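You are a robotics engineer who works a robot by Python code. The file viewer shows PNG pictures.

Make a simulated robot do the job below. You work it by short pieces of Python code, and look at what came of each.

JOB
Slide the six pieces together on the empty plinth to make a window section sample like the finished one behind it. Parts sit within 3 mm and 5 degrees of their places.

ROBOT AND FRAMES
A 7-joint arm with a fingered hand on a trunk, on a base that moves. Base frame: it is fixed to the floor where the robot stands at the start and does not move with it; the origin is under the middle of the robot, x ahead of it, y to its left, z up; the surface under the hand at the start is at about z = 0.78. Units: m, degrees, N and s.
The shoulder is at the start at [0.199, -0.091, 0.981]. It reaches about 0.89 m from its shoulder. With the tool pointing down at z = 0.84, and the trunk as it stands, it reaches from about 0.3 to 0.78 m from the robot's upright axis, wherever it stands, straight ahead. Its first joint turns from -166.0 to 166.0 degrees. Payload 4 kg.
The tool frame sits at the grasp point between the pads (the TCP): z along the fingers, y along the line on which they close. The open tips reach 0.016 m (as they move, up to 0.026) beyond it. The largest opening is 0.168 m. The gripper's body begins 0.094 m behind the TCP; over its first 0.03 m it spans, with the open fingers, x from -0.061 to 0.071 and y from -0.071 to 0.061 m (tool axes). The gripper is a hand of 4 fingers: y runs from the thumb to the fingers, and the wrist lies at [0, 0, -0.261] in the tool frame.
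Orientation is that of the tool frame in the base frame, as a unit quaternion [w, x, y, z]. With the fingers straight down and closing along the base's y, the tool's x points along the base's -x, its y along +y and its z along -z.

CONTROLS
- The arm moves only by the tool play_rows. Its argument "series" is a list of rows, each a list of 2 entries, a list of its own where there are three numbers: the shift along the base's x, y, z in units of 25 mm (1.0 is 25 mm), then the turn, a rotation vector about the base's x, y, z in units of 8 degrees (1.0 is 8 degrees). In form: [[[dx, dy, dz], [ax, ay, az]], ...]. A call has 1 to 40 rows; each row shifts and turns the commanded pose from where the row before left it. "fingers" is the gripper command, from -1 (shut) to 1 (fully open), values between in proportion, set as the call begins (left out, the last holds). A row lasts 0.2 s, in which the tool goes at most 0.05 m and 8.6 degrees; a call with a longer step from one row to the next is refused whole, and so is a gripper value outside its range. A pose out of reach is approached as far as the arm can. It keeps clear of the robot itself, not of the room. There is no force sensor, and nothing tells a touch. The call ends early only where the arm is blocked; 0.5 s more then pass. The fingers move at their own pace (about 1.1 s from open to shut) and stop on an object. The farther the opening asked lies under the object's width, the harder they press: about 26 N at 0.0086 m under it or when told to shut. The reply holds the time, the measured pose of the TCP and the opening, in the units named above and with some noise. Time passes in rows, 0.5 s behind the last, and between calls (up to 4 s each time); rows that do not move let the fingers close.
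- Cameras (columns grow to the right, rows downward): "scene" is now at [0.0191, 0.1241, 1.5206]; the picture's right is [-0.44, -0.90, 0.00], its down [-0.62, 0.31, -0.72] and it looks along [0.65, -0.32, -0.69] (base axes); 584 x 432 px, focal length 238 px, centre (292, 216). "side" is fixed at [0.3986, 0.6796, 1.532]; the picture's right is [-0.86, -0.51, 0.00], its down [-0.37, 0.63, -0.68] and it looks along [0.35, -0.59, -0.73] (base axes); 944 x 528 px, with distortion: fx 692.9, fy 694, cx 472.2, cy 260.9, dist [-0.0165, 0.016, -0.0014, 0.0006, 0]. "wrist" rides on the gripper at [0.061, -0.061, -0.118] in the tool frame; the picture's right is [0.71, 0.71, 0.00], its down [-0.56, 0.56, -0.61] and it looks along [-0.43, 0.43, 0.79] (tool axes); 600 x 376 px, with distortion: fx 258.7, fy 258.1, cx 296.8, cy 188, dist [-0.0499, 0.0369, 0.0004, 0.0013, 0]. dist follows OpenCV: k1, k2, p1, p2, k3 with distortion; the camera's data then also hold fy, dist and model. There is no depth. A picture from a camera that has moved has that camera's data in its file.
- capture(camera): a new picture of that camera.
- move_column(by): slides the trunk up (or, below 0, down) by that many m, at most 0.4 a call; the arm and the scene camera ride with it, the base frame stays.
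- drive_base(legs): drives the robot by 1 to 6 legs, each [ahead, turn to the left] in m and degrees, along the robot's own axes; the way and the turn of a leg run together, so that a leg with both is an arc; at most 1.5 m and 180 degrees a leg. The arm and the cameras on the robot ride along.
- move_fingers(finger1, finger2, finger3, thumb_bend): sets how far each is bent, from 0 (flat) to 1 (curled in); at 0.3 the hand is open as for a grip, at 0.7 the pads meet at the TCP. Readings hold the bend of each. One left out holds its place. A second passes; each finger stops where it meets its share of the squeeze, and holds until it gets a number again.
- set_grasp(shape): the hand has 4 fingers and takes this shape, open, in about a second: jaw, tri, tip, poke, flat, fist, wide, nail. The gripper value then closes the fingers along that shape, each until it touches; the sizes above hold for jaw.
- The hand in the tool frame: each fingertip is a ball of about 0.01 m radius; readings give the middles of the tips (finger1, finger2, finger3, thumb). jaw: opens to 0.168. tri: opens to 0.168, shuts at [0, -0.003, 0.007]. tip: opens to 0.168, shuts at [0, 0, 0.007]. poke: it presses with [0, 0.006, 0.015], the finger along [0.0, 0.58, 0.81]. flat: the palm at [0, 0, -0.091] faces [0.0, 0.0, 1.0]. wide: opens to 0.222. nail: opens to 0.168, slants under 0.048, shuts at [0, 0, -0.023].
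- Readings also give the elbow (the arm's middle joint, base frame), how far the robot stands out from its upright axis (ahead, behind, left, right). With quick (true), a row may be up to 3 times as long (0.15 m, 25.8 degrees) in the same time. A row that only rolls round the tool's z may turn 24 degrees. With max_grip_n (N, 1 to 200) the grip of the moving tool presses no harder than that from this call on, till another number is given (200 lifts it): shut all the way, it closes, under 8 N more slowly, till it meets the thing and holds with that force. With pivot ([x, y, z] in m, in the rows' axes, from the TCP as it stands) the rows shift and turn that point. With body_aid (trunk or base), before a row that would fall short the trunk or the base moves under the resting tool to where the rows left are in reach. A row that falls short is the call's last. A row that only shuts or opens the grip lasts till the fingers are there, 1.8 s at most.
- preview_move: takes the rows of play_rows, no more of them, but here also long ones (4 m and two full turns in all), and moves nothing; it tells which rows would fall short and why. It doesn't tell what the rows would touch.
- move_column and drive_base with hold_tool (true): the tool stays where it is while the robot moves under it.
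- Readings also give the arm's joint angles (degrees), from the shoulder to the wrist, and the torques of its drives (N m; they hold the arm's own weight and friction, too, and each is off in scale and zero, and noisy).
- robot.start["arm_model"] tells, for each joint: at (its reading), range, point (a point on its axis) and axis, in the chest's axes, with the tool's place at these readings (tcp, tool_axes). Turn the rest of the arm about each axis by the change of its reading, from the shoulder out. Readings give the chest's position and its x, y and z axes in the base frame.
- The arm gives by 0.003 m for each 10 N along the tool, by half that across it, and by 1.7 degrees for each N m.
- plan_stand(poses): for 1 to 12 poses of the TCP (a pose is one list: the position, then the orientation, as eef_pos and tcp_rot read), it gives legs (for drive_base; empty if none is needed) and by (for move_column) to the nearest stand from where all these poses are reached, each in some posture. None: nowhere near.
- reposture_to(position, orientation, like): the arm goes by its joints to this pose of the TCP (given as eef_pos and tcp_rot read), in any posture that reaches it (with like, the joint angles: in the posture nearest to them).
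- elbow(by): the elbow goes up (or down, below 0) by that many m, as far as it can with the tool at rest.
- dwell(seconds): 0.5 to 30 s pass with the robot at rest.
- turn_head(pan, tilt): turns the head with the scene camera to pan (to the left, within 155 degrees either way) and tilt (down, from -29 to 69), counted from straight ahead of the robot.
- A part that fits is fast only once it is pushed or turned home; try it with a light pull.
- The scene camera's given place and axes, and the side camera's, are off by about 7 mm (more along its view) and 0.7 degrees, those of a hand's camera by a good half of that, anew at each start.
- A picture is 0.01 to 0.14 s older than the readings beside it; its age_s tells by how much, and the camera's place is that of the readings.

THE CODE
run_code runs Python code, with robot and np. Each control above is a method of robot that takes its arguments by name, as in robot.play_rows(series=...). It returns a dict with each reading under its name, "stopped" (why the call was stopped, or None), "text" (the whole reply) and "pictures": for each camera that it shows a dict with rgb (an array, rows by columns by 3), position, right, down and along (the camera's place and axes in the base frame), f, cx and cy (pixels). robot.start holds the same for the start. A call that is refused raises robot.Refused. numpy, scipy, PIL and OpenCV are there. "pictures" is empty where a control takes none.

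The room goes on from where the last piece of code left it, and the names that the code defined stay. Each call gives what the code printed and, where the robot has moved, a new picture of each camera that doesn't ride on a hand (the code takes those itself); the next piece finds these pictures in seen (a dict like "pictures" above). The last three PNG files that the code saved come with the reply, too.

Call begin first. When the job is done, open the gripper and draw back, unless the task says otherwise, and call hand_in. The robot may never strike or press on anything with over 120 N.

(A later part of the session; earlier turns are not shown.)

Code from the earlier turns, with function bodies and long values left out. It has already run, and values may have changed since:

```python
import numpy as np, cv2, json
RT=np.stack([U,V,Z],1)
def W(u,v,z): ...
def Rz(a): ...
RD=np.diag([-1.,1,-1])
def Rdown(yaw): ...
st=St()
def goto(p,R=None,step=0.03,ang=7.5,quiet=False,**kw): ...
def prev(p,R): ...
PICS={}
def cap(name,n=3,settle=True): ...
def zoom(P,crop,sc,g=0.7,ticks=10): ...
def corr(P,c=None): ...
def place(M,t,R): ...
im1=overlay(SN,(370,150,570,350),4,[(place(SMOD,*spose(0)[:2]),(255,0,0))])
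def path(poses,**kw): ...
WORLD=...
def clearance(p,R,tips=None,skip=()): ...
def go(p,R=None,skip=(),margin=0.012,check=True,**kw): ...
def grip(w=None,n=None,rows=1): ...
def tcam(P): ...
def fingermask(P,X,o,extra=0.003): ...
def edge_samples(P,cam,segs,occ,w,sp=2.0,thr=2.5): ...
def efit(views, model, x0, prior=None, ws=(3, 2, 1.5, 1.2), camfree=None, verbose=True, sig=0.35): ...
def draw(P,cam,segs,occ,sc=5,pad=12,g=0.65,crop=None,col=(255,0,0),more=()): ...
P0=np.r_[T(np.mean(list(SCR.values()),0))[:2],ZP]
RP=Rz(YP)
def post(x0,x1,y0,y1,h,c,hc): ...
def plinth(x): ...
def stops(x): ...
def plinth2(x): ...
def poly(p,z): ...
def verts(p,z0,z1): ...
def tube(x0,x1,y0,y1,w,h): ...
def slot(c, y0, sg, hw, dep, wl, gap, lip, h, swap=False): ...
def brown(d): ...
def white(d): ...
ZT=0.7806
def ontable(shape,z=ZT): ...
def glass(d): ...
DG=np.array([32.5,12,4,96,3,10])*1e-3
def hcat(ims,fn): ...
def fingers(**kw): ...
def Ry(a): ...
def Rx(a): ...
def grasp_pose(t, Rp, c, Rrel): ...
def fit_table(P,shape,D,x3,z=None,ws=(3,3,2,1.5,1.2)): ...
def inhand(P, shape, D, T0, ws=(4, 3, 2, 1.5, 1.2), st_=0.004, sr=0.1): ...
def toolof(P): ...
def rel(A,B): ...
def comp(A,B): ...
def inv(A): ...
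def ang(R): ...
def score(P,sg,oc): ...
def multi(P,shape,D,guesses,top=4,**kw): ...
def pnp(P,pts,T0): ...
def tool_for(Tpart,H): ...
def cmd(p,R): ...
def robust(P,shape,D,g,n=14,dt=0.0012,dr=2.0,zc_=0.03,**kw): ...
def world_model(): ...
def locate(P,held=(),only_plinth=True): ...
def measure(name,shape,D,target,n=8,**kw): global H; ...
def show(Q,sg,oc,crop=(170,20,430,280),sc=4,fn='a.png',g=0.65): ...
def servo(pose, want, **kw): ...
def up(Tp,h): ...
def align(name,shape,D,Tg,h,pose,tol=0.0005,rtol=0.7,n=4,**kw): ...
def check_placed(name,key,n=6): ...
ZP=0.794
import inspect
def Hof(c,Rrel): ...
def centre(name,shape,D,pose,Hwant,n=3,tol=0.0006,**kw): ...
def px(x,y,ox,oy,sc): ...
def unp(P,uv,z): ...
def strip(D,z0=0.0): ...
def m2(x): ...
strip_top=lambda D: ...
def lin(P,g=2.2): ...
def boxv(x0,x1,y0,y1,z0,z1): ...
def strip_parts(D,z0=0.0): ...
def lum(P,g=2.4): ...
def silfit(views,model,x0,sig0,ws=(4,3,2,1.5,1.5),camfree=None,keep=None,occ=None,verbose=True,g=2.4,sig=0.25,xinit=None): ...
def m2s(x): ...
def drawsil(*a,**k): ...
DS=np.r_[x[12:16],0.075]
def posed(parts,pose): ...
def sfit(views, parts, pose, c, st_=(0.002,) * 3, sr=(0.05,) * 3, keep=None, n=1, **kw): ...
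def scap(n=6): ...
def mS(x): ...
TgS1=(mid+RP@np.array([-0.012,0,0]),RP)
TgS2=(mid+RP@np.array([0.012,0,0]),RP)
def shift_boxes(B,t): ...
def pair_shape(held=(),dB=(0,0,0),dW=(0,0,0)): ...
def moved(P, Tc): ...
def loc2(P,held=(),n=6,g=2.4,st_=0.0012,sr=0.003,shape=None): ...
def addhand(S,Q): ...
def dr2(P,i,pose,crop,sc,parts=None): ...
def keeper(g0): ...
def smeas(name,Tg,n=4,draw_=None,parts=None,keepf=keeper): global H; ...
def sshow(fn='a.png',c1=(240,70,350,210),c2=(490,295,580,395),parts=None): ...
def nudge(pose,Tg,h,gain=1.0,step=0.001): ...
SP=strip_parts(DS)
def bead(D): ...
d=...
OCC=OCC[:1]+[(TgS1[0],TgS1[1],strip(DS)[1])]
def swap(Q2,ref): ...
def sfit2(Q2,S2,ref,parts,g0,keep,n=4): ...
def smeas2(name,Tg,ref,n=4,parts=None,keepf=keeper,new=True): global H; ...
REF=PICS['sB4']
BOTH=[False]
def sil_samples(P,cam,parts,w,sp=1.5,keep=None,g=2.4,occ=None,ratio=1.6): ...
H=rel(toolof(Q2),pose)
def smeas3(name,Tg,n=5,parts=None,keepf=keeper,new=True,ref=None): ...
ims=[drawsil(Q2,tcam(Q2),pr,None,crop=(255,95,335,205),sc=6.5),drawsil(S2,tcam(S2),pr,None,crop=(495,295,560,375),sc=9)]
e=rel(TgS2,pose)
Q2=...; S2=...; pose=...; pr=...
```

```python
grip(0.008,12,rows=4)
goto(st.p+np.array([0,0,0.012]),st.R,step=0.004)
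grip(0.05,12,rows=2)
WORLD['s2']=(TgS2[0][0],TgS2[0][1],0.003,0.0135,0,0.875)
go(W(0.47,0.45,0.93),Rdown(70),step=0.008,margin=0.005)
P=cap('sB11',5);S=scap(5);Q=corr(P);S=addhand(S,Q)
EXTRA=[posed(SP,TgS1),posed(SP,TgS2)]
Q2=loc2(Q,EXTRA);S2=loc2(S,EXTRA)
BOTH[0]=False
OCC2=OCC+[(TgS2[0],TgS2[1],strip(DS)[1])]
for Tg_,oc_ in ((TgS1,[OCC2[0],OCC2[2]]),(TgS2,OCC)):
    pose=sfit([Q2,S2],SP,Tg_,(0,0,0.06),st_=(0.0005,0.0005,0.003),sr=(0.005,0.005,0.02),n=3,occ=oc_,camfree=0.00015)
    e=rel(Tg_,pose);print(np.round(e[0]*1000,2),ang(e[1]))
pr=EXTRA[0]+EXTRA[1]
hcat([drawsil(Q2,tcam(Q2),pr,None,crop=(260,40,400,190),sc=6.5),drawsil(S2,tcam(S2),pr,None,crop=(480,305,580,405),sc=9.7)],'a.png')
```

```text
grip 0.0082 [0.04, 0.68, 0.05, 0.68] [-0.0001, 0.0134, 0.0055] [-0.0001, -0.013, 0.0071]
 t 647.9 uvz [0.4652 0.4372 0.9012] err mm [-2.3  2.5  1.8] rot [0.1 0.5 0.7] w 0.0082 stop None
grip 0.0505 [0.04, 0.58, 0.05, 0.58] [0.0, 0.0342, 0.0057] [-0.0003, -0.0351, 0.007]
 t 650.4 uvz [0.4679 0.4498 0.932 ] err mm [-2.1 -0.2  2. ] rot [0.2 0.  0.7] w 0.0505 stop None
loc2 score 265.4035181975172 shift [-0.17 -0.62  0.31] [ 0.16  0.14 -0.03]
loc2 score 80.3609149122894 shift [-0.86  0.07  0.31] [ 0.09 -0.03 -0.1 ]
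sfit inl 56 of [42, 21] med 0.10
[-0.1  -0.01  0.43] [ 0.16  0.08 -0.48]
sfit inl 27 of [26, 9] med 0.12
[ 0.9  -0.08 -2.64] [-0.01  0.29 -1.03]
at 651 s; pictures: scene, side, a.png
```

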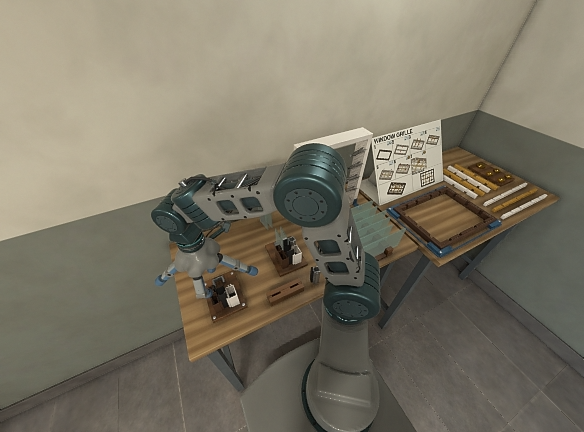

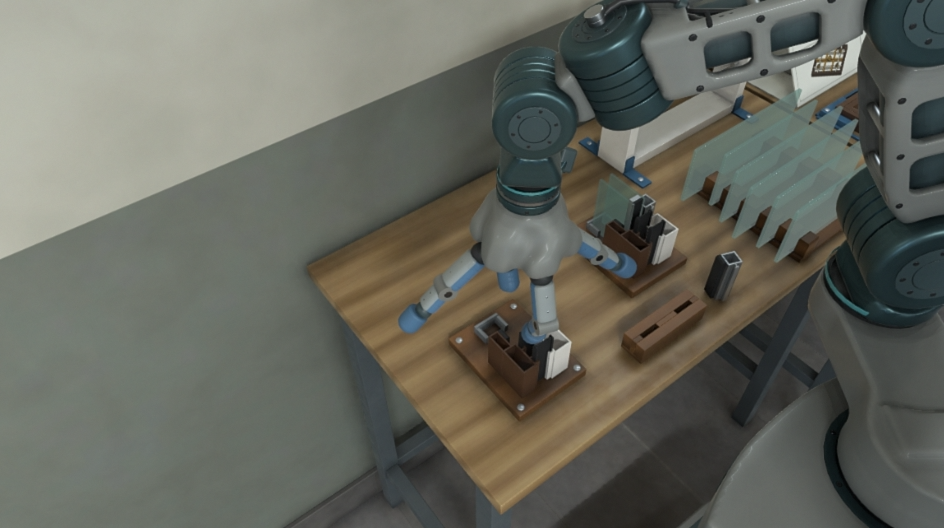

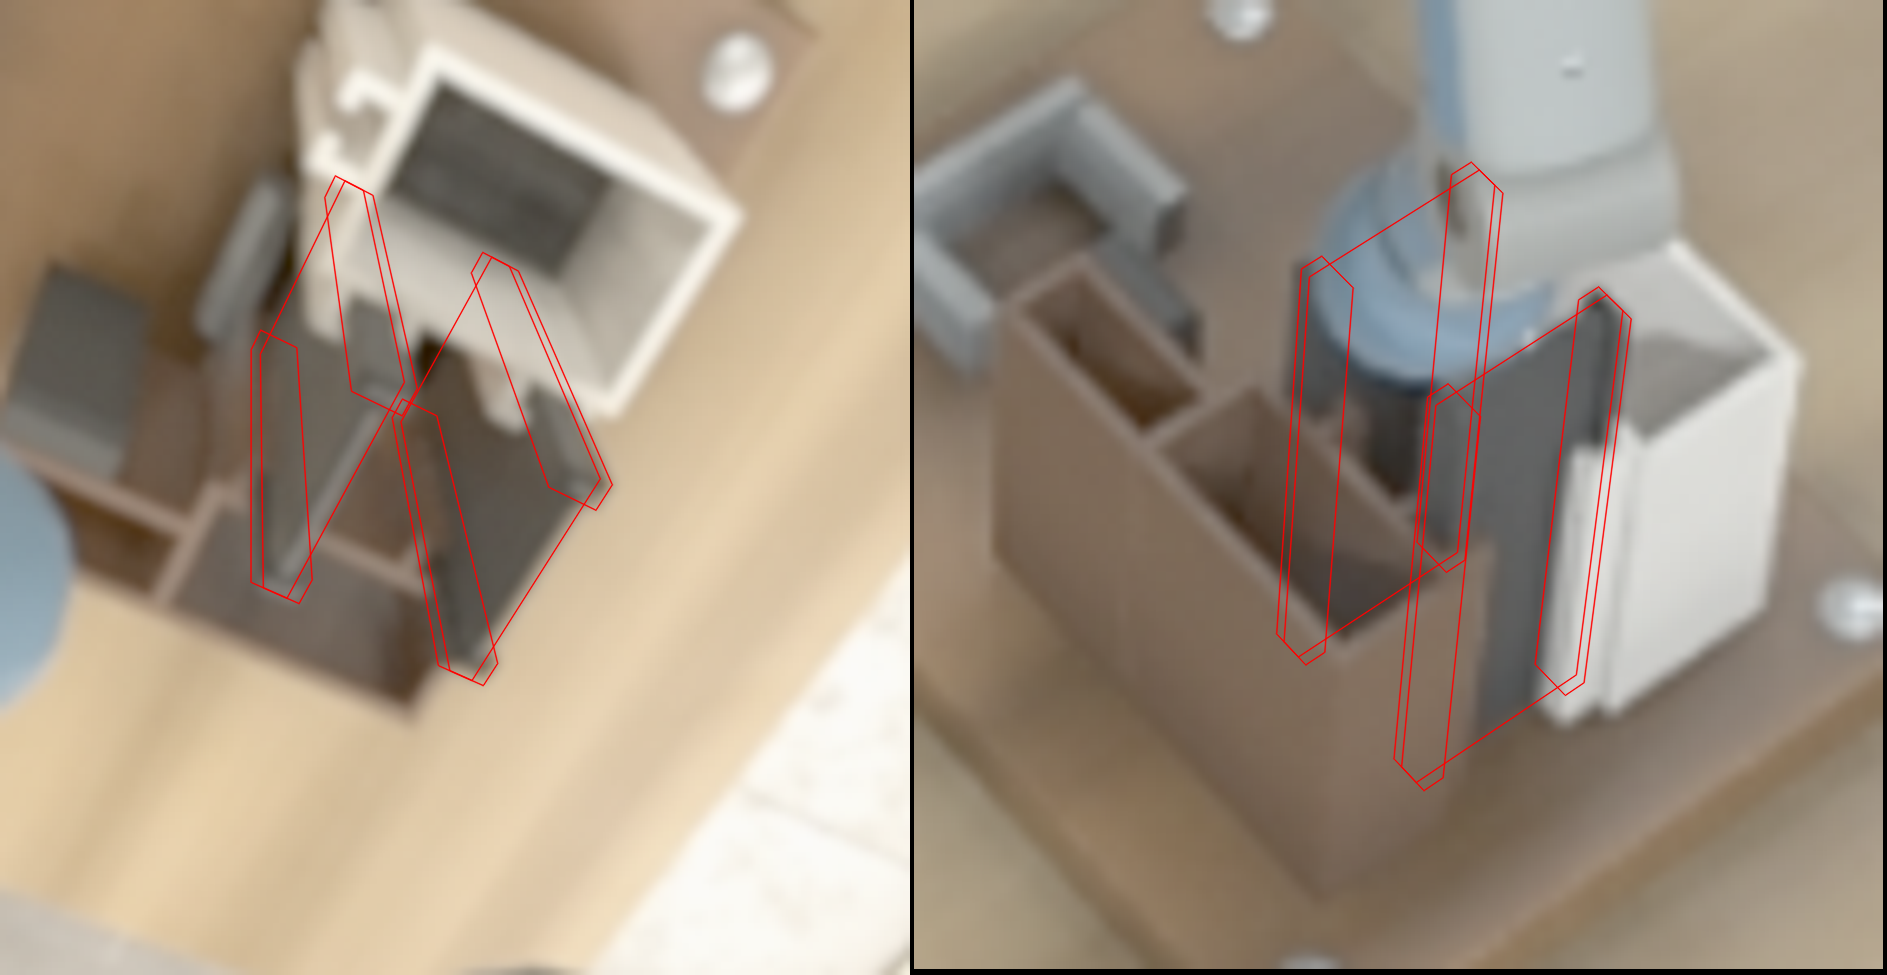

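```python
go(W(0.52,0.42,0.96),Rdown(45),step=0.012)
st.r=robot.set_grasp(shape='jaw')
grip(0.064,15,rows=3)
print(DG)
poseG=(np.array([0.7277,0.1886,ZT]),Rz(188.2))
RrelG=Rz(45)@RD
Hg=Hof([0,0,0.083+0.0065],RrelG)
p,R=cmd(*tool_for(poseG,Hg))
for dz in (0,0.04,0.08):
    print(dz,{k:round(float(v),3) for k,v in clearance(p+np.array([0,0,dz]),R,skip=('glass',)).items() if v<0.08})
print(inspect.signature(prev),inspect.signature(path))
print(st.r['joint angles'])
```

```text
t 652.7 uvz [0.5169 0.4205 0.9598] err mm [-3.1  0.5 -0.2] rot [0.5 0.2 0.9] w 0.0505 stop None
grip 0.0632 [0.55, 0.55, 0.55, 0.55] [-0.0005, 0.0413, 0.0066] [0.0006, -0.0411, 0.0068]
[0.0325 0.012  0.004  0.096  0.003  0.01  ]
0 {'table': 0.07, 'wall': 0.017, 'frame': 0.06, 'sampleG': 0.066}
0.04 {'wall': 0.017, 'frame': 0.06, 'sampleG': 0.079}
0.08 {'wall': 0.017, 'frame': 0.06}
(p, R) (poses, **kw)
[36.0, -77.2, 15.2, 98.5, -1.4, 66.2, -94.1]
at 656 s; pictures: scene, side
```

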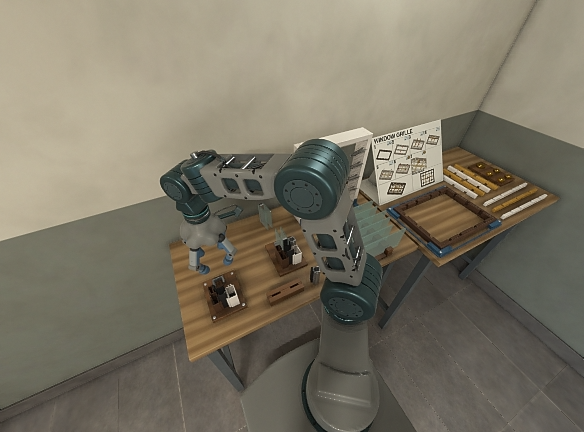

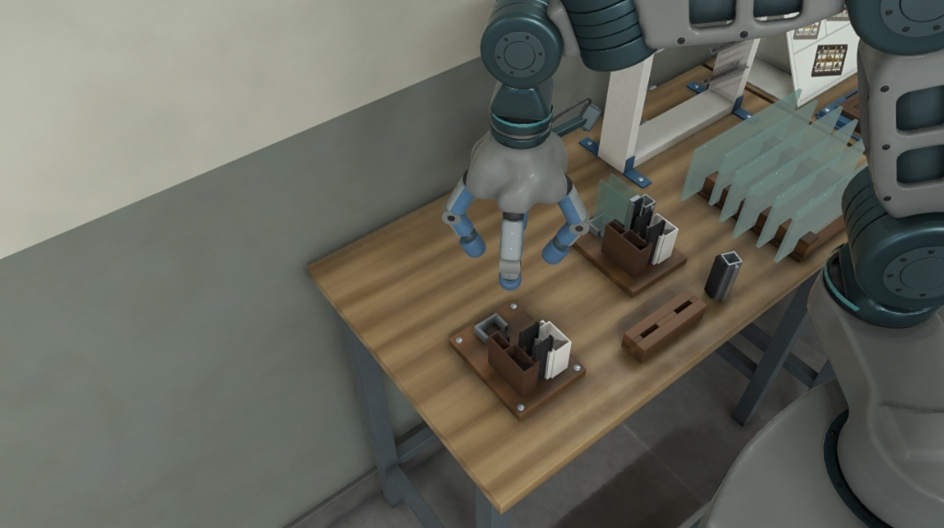

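```python
RrelG=Ry(4)@Rz(45)@RD      # glass x points to the robot, so +Ry leans the wrist toward the robot
Hg=Hof(np.array([0,0,0.083])-0.0065*RrelG[:,2],RrelG)
p,R=cmd(*tool_for(poseG,Hg))
print('tool z in table',RT.T@R[:,2])
print({k:round(float(v),3) for k,v in clearance(p,R,skip=('glass',)).items() if v<0.08})
go(W(0.58,0.36,0.96),Rdown(-41),step=0.015,ang=7)
go(W(0.63,0.28,0.96),R,step=0.015,ang=7)
print(st.r['joint angles'])
go(p+np.array([0,0,0.075]),R,step=0.012)
print(st.r['joint angles'])
P=cap('g1',5);Q=corr(P)
pose,sg,oc=robust(Q,glass,DG,poseG,n=6)
print(pose[0],ang(pose[1]))
hcat([draw(Q,tcam(Q),sg,oc,4.5,crop=(200,40,400,240),g=0.8),zoom(Q,(200,40,400,240),4.5,g=0.8)],'a.png')
```

```text
tool z in table [ 0.0648  0.0075 -0.9979]
{'table': 0.068, 'wall': 0.021, 'frame': 0.059, 'sampleG': 0.062}
 t 659.0 uvz [0.577  0.3611 0.9608] err mm [-3.   1.1  0.8] rot [ 0.2 -0.2  0.7] w 0.0635 stop None
 t 662.0 uvz [0.6284 0.2815 0.9606] err mm [-1.6  1.5  0.6] rot [-0.2 -0.2  0.8] w 0.0635 stop None
[36.4, -53.6, 18.4, 93.9, 2.0, 64.0, 51.7]
 t 664.9 uvz [0.7245 0.188  0.9451] err mm [-2.3  0.3  0.6] rot [-0.4  0.   0.8] w 0.0635 stop None
[33.0, -34.6, 36.5, 69.3, -0.6, 70.4, 38.3]
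scores [90, 90, 90, 80, 69, 69, 68]
[0.7287 0.1893 0.7797] [   1.35   -0.38 -171.87]
at 666 s; pictures: scene, side, a.png
```

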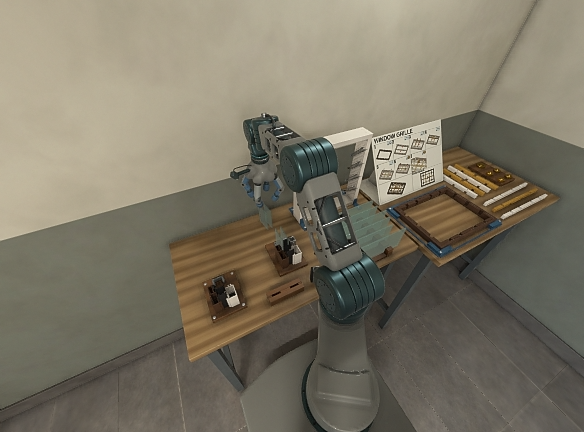

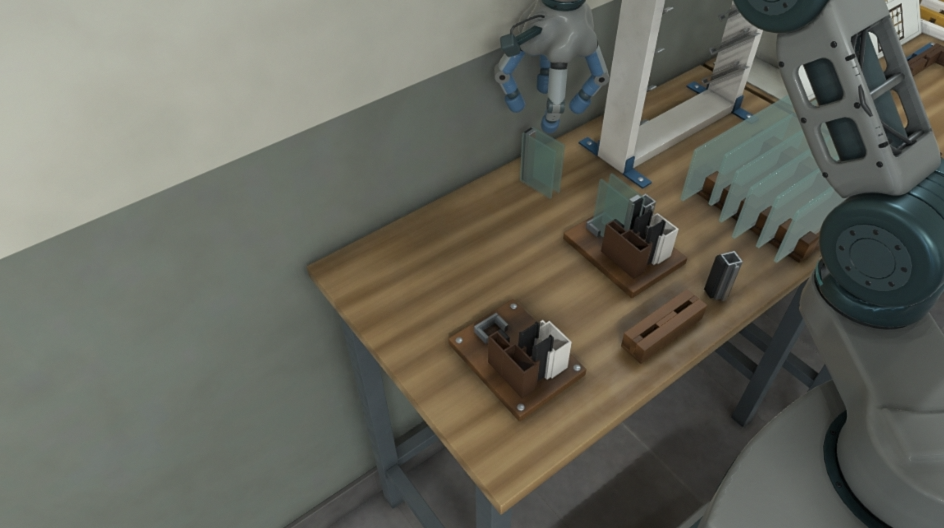

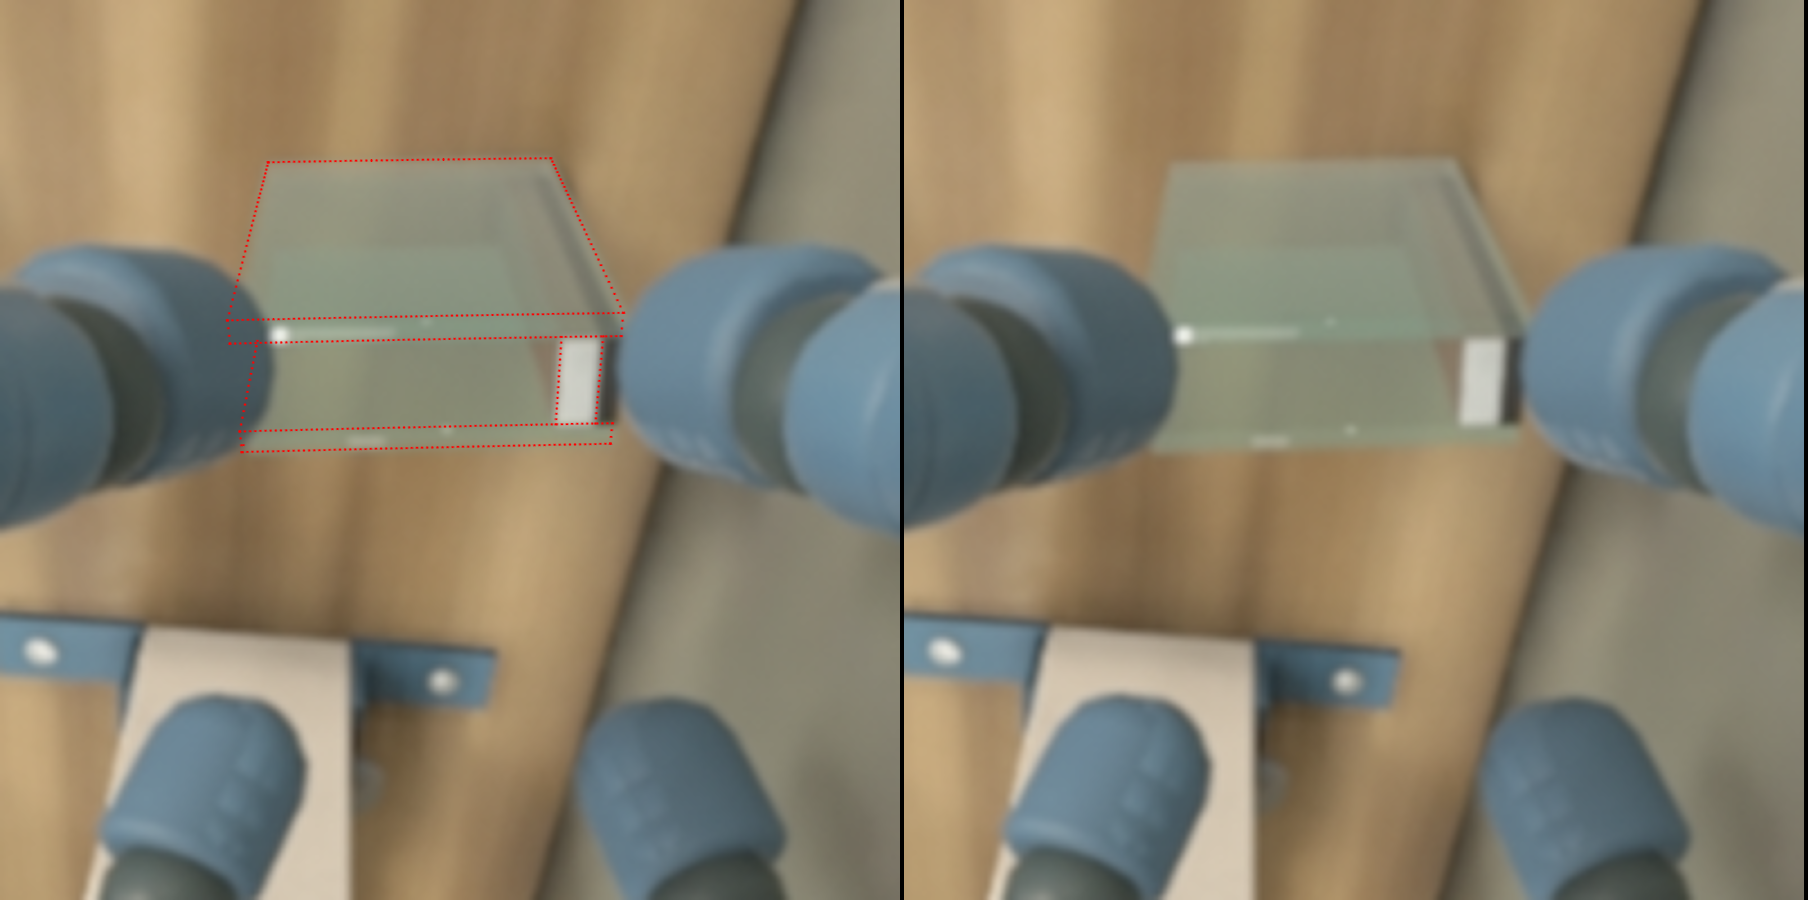

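```python
grip(0.070,15,rows=2)
go(p+np.array([0,0,0.033]),R,step=0.008)
def gfit(name,pose0,Hw):
    P=cap(name,5);Q=corr(P);tp=toolof(Q)
    x3=fit_table(Q,glass,DG,np.r_[pose0[0][:2],np.radians(ang(pose0[1])[2])],ws=(3,2,1.5,1.2))
    x3,(sg,oc)=x3
    pose=(np.r_[x3[:2],ZT],Rz(np.degrees(x3[2])))
    want=comp(pose,inv(Hw));d=want[0]-tp[0];dR=want[1]@tp[1].T
    print('tool err',np.round(d*1000,1),ang(dR))
    return Q,pose,sg,oc,d,dR
Q,pose,sg,oc,d,dR=gfit('g2',poseG,Hg)
goto(st.p+RT@np.r_[d[:2],0],st.R,step=0.004)
im1=draw(Q,tcam(Q),sg,oc,4.5,crop=(200,60,400,260),g=0.8)
go(st.p+np.array([0,0,d[2]]),st.R,step=0.005,skip=('glass',),margin=0.008)
Q,pose,sg,oc,d,dR=gfit('g3',pose,Hg)
hcat([im1,draw(Q,tcam(Q),sg,oc,4.5,crop=(200,60,400,260),g=0.8)],'a.png')
```

```text
grip 0.0691 [0.53, 0.53, 0.53, 0.53] [0.0006, 0.0438, 0.0079] [0.0009, -0.0433, 0.0065]
Traceback (most recent call last):
  File "code143", line 2, in <module>
    go(p+np.array([0,0,0.033]),R,step=0.008)
    ~~^^^^^^^^^^^^^^^^^^^^^^^^^^^^^^^^^^^^^^
  File "code40", line 31, in go
    if c[0]<margin: raise RuntimeError('too near %s %.4f'%(c[1],c[0]))
                    ^^^^^^^^^^^^^^^^^^^^^^^^^^^^^^^^^^^^^^^^^^^^^^^^^^
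RuntimeError: too near glass 0.0119
at 666 s; pictures: scene, side
```

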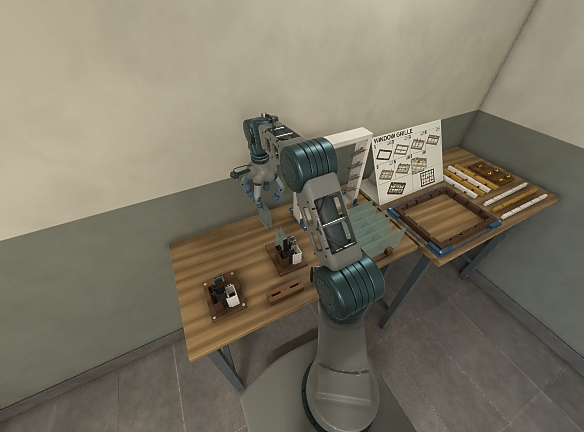

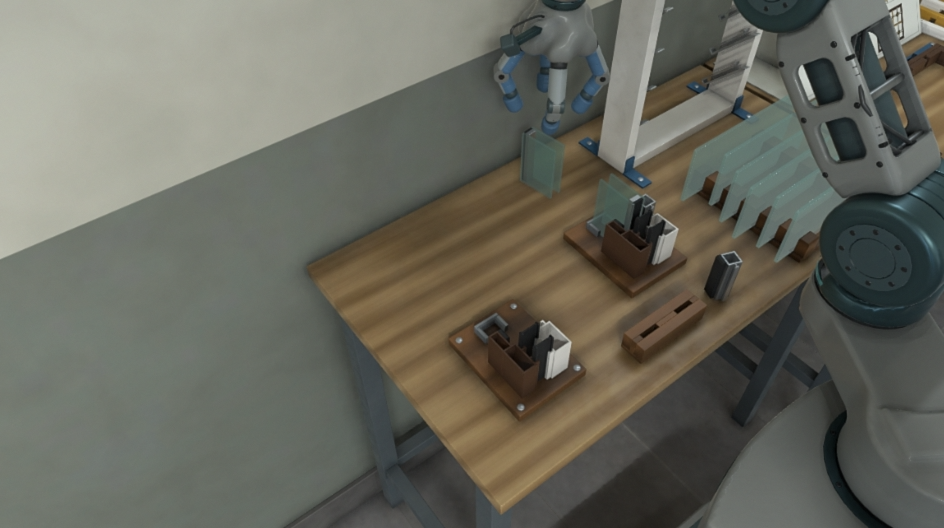

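```python
go(p+np.array([0,0,0.033]),R,step=0.008,margin=0.008)
def gfit(name,pose0,Hw):
    P=cap(name,5);Q=corr(P);tp=toolof(Q)
    x3,(sg,oc)=fit_table(Q,glass,DG,np.r_[pose0[0][:2],np.radians(ang(pose0[1])[2])],ws=(3,2,1.5,1.2))
    pose=(np.r_[x3[:2],ZT],Rz(np.degrees(x3[2])))
    want=comp(pose,inv(Hw));d=want[0]-tp[0];dR=want[1]@tp[1].T
    print('tool err',np.round(d*1000,1),ang(dR))
    return Q,pose,sg,oc,d,dR
Q,pose,sg,oc,d,dR=gfit('g2',poseG,Hg)
im1=draw(Q,tcam(Q),sg,oc,4.5,crop=(200,60,400,260),g=0.8)
if np.abs(d[:2]).max()<0.004:
    goto(st.p+RT@np.r_[d[:2],0],st.R,step=0.004)
    go(st.p+np.array([0,0,d[2]]),st.R,step=0.005,skip=('glass',),margin=0.008)
    Q,pose,sg,oc,d,dR=gfit('g3',pose,Hg)
hcat([im1,draw(Q,tcam(Q),sg,oc,4.5,crop=(200,60,400,260),g=0.8)],'a.png')
```

```text
t 667.8 uvz [0.7247 0.1881 0.9034] err mm [-2.1  0.4  0.9] rot [-0.2  0.   0.9] w 0.0691 stop None
efit n [230] med|r| px 0.13
on table [0.7274 0.1889] -172.43
tool err [  2.1  -0.7 -33.5] [ 0.41 -0.21 -0.79]
 t 668.9 uvz [0.7259 0.1873 0.9035] err mm [-3.   0.4  1. ] rot [-0.2 -0.   0.8] w 0.0691 stop None
 t 670.7 uvz [0.727  0.1865 0.8701] err mm [-1.9 -0.5  1.1] rot [-0.2 -0.   0.8] w 0.0691 stop None
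efit n [311] med|r| px 0.09
on table [0.7279 0.1885] -172.15
tool err [ 0.1 -0.5 -1. ] [ 0.32 -0.14 -0.52]
at 671 s; pictures: scene, side, a.png
```

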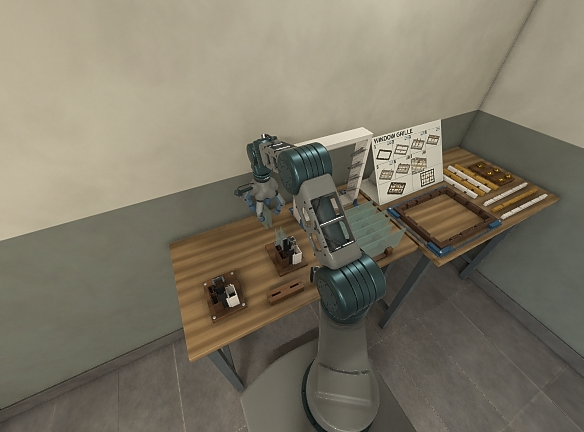

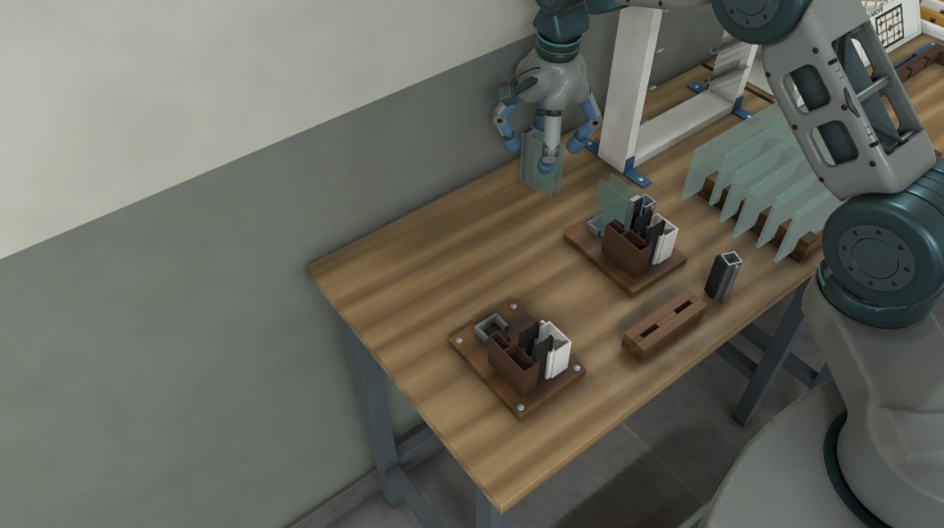

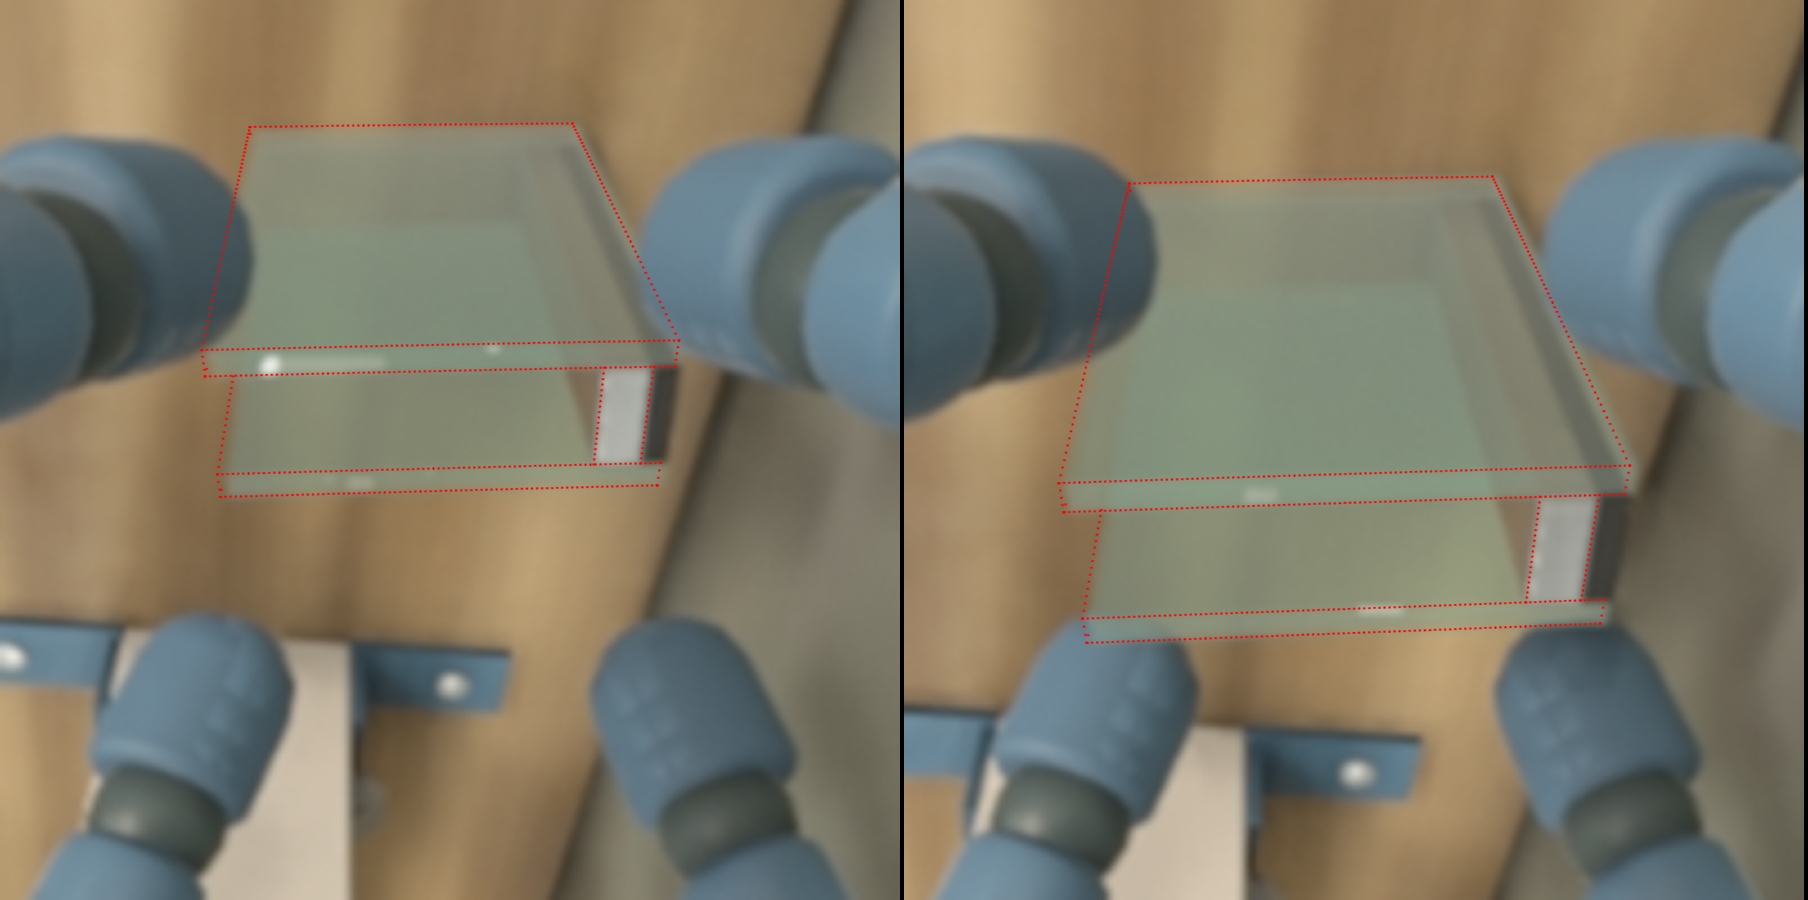

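```python
grip(0.052,15,rows=3)
Pa=cap('g4',2)
grip(None,15,rows=6)
P=cap('g5',5);Q=corr(P);tp=toolof(Q)
pose2,sg,oc=robust(Q,glass,DG,pose,n=8,zc_=0.05)
print(pose2[0],ang(pose2[1]),st.r['fingertips'])
H=rel(tp,pose2);print(H[0]*1000,ang(Hg[1].T@H[1]))
hcat([zoom(Pa,(200,60,400,260),4.5,g=0.8),draw(Q,tcam(Q),sg,oc,4.5,crop=(200,60,400,260),g=0.8)],'a.png')
```

```text
grip 0.0513 [0.58, 0.58, 0.58, 0.58] [-0.0004, 0.035, 0.007] [0.0003, -0.0354, 0.0069]
grip 0.0374 [0.62, 0.62, 0.62, 0.61] [0.0003, 0.0255, 0.0058] [-0.0001, -0.026, 0.0058]
scores [135, 134, 134, 133, 105, 75, 75]
[0.7288 0.1884 0.7814] [   0.86    0.22 -171.49] [[0.026, -0.0002, 0.0059], [0.0003, 0.0255, 0.0058], [-0.0263, 0.0001, 0.0062], [-0.0001, -0.026, 0.0058]]
[-3.5338 -3.1197 89.1479] [-0.4   0.79  0.13]
at 676 s; pictures: scene, side, a.png
```

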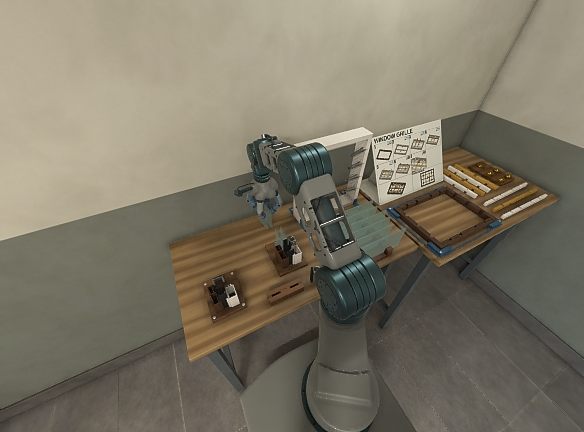

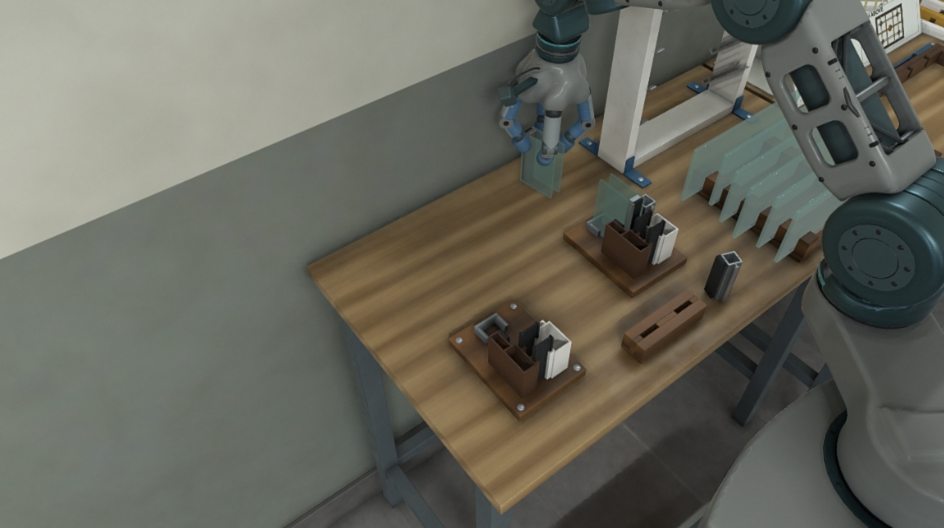

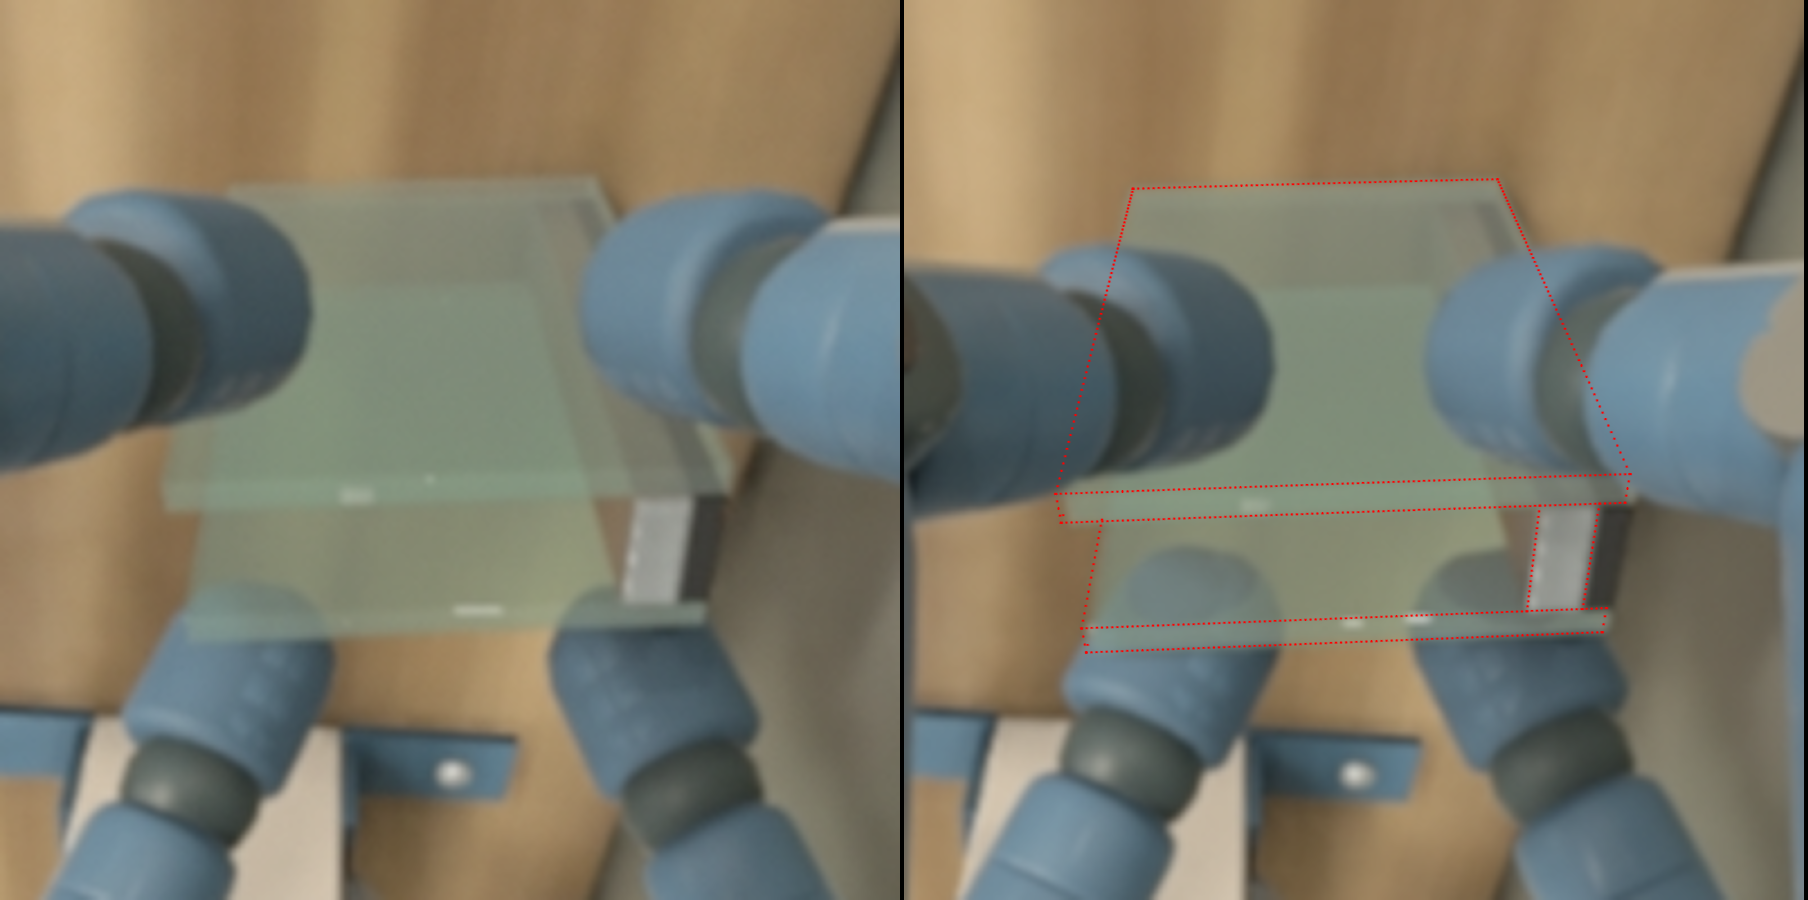

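```python
WORLD.pop('glass')
go(st.p+np.array([0,0,0.012]),st.R,step=0.003)
def gin(name):
    global H
    P=cap(name,4);Q=corr(P);tp=toolof(Q)
    po,sg,oc=robust(Q,glass,DG,comp(tp,H),n=6,zc_=0.05,dt=0.0008,dr=0.8)
    H2=rel(tp,po);print('H',np.round(H2[0]*1000,1),'change',np.round((H2[0]-H[0])*1000,1),ang(H[1].T@H2[1]),'pose',po[0],ang(po[1]))
    ok=np.abs(H2[0]-H[0]).max()<0.003;H=H2
    return ok,draw(Q,tcam(Q),sg,oc,4.5,crop=(200,60,400,260),g=0.8)
ok,im1=gin('g6')
ims=[im1]
if ok:
    go(st.p+np.array([0,0,0.02]),st.R,step=0.005)
    p,R=cmd(*tool_for((np.array([0.68,0.35,ZT+0.045]),Rz(188)),H))
    go(p,R,step=0.012)
    for yaw in (270,360):
        p,R=cmd(*tool_for((np.array([0.67,0.37,ZT+0.06]),Rz(yaw)),H))
        go(p,R,step=0.01,ang=5)
    print(st.r['joint angles'])
    ok,im2=gin('g7');ims.append(im2)
hcat(ims,'a.png')
```

```text
t 676.9 uvz [0.7267 0.1883 0.8825] err mm [-2.2  1.3  1.5] rot [-0.1 -0.1  0.8] w 0.0374 stop None
scores [105, 103, 103, 103, 103, 103, 103]
H [-3.6 -3.5 88.4] change [-0.1 -0.4 -0.7] [ 0.2  -0.88 -0.46] pose [0.7283 0.1875 0.7924] [  -0.42   -0.22 -171.96]
 t 678.8 uvz [0.7274 0.1869 0.9031] err mm [-1.5 -0.1  2.1] rot [-0.3 -0.1  0.9] w 0.0374 stop None
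 t 682.2 uvz [0.6762 0.3494 0.9137] err mm [-2.1  0.1  0.2] rot [-0.2 -0.   0.6] w 0.0374 stop None
 t 686.1 uvz [0.6657 0.368  0.9281] err mm [-3.5  0.2 -0.4] rot [ 0.  -0.4  0.5] w 0.0374 stop None
 t 690.3 uvz [0.6682 0.3688 0.9297] err mm [-2.7  0.   1.2] rot [0.4 0.1 0.5] w 0.0374 stop None
[37.5, -59.4, 46.8, 54.9, -14.9, 82.1, -99.1]
scores [88, 88, 87, 87, 87, 87, 86]
H [-3.6 -2.8 89.7] change [0.  0.8 1.3] [-0.46  0.6   0.18] pose [0.6688 0.3701 0.8375] [-0.14  0.87  0.11]
at 691 s; pictures: scene, side, a.png
```

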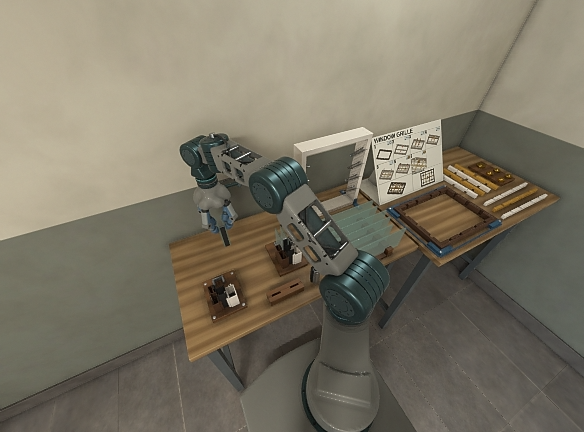

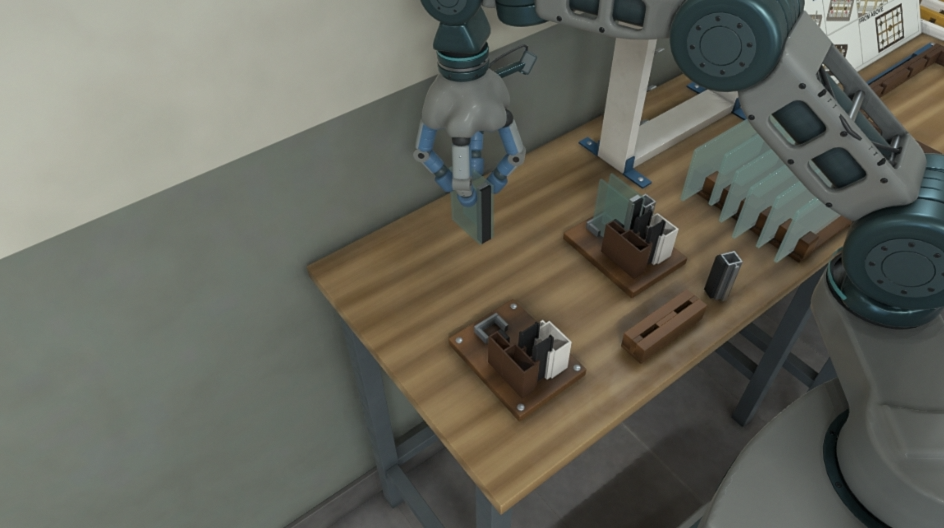

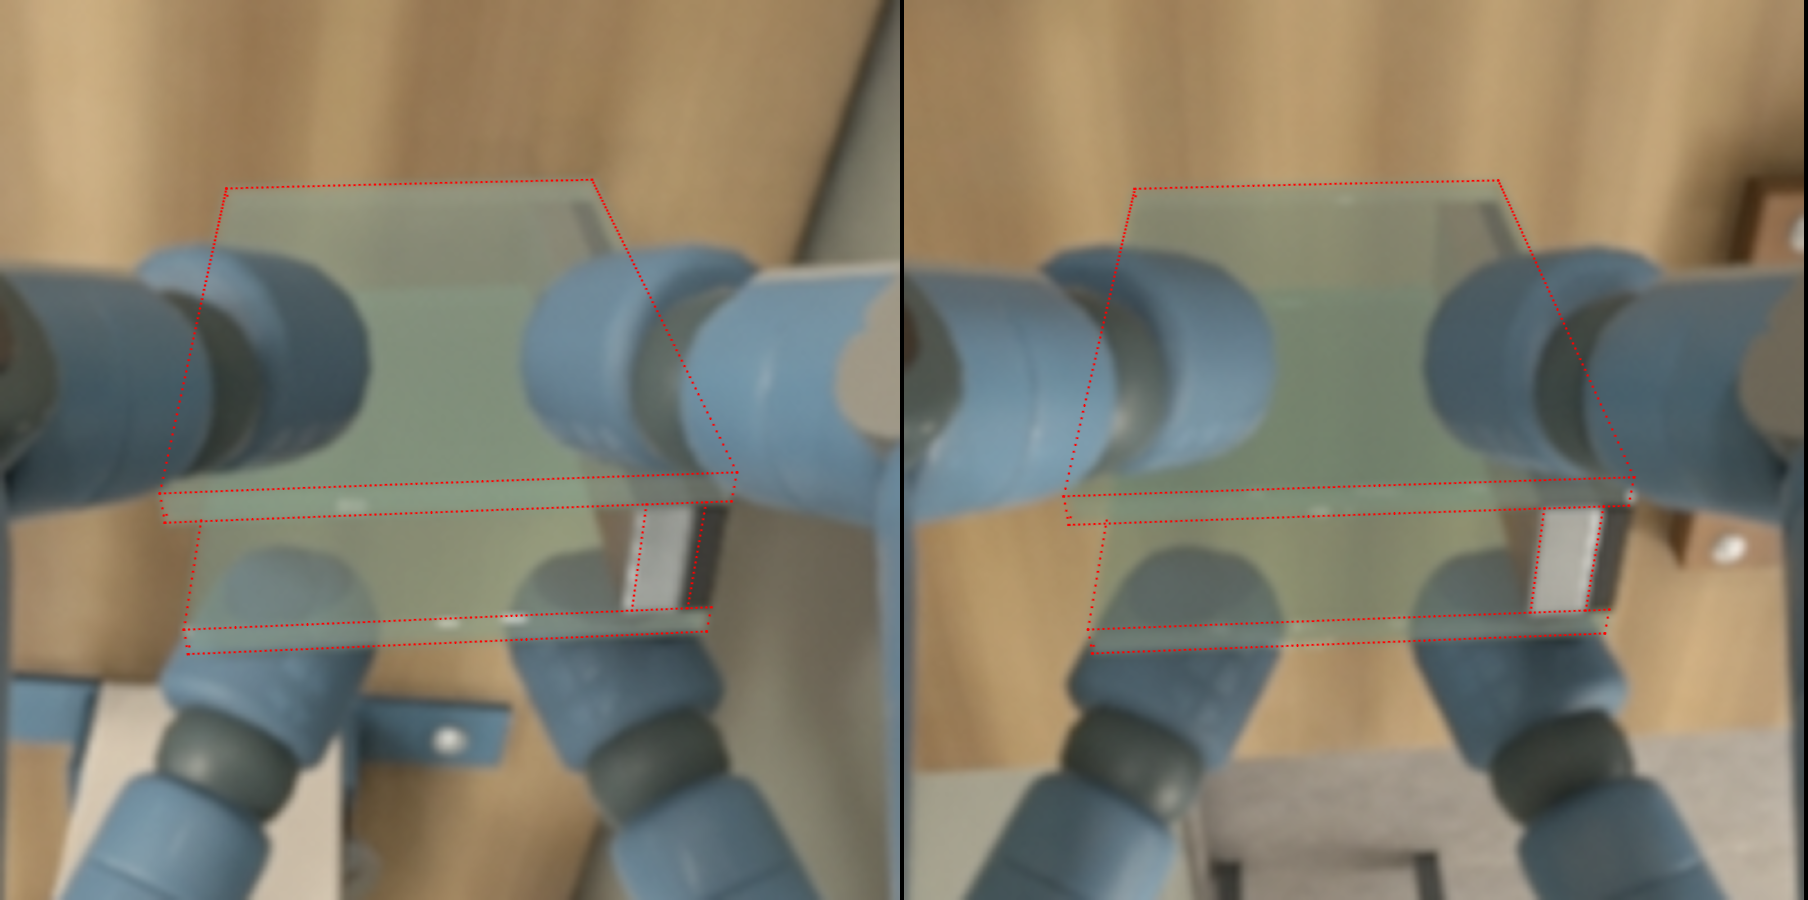

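```python
TgG=(np.array([P0[0],P0[1],ZP])+RP@np.array([0.02315,0.00335,0]),RP)
print(TgG[0])
def off(Tg,d): return (Tg[0]+Tg[1]@np.array(d),Tg[1])
p,R=cmd(*tool_for(off(TgG,(0.09,-0.03,0.07)),H))
go(p,R,step=0.01)
p,R=cmd(*tool_for(off(TgG,(0.004,-0.005,0.07)),H))
go(p,R,step=0.008)
P=cap('g8',5);S=scap(5);PICS['g8_side']=S;Q=corr(P)
Q2=locate(Q)
g0=comp(toolof(Q2),H);print(rel(TgG,g0)[0]*1000,ang(rel(TgG,g0)[1]))
E,B=glass(DG)
ws_,wo=world_model()
hcat([draw(Q2,tcam(Q2),place(E,*g0),[(g0[0],g0[1],B)],4.5,crop=(190,20,410,260),g=0.7,more=[(ws_,(0,255,0))]),draw(S,tcam(S),place(E,*g0),[(g0[0],g0[1],B)],7.5,crop=(450,230,570,374),g=0.7)],'a.png')
```

```text
[0.5122 0.4359 0.794 ]
 t 693.2 uvz [0.6006 0.4031 0.9528] err mm [-2.  -0.1 -0.4] rot [0.2 0.2 0.7] w 0.0374 stop None
 t 696.2 uvz [0.5143 0.4285 0.9546] err mm [-2.4  0.2  1.4] rot [0.2 0.3 0.7] w 0.0376 stop None
locate score 150 of 255, cam shift mm [ 0.43 -0.77  0.34]
[ 2.8458 -6.1872 70.4706] [0.2  0.67 0.09]
at 697 s; pictures: scene, side, a.png
```

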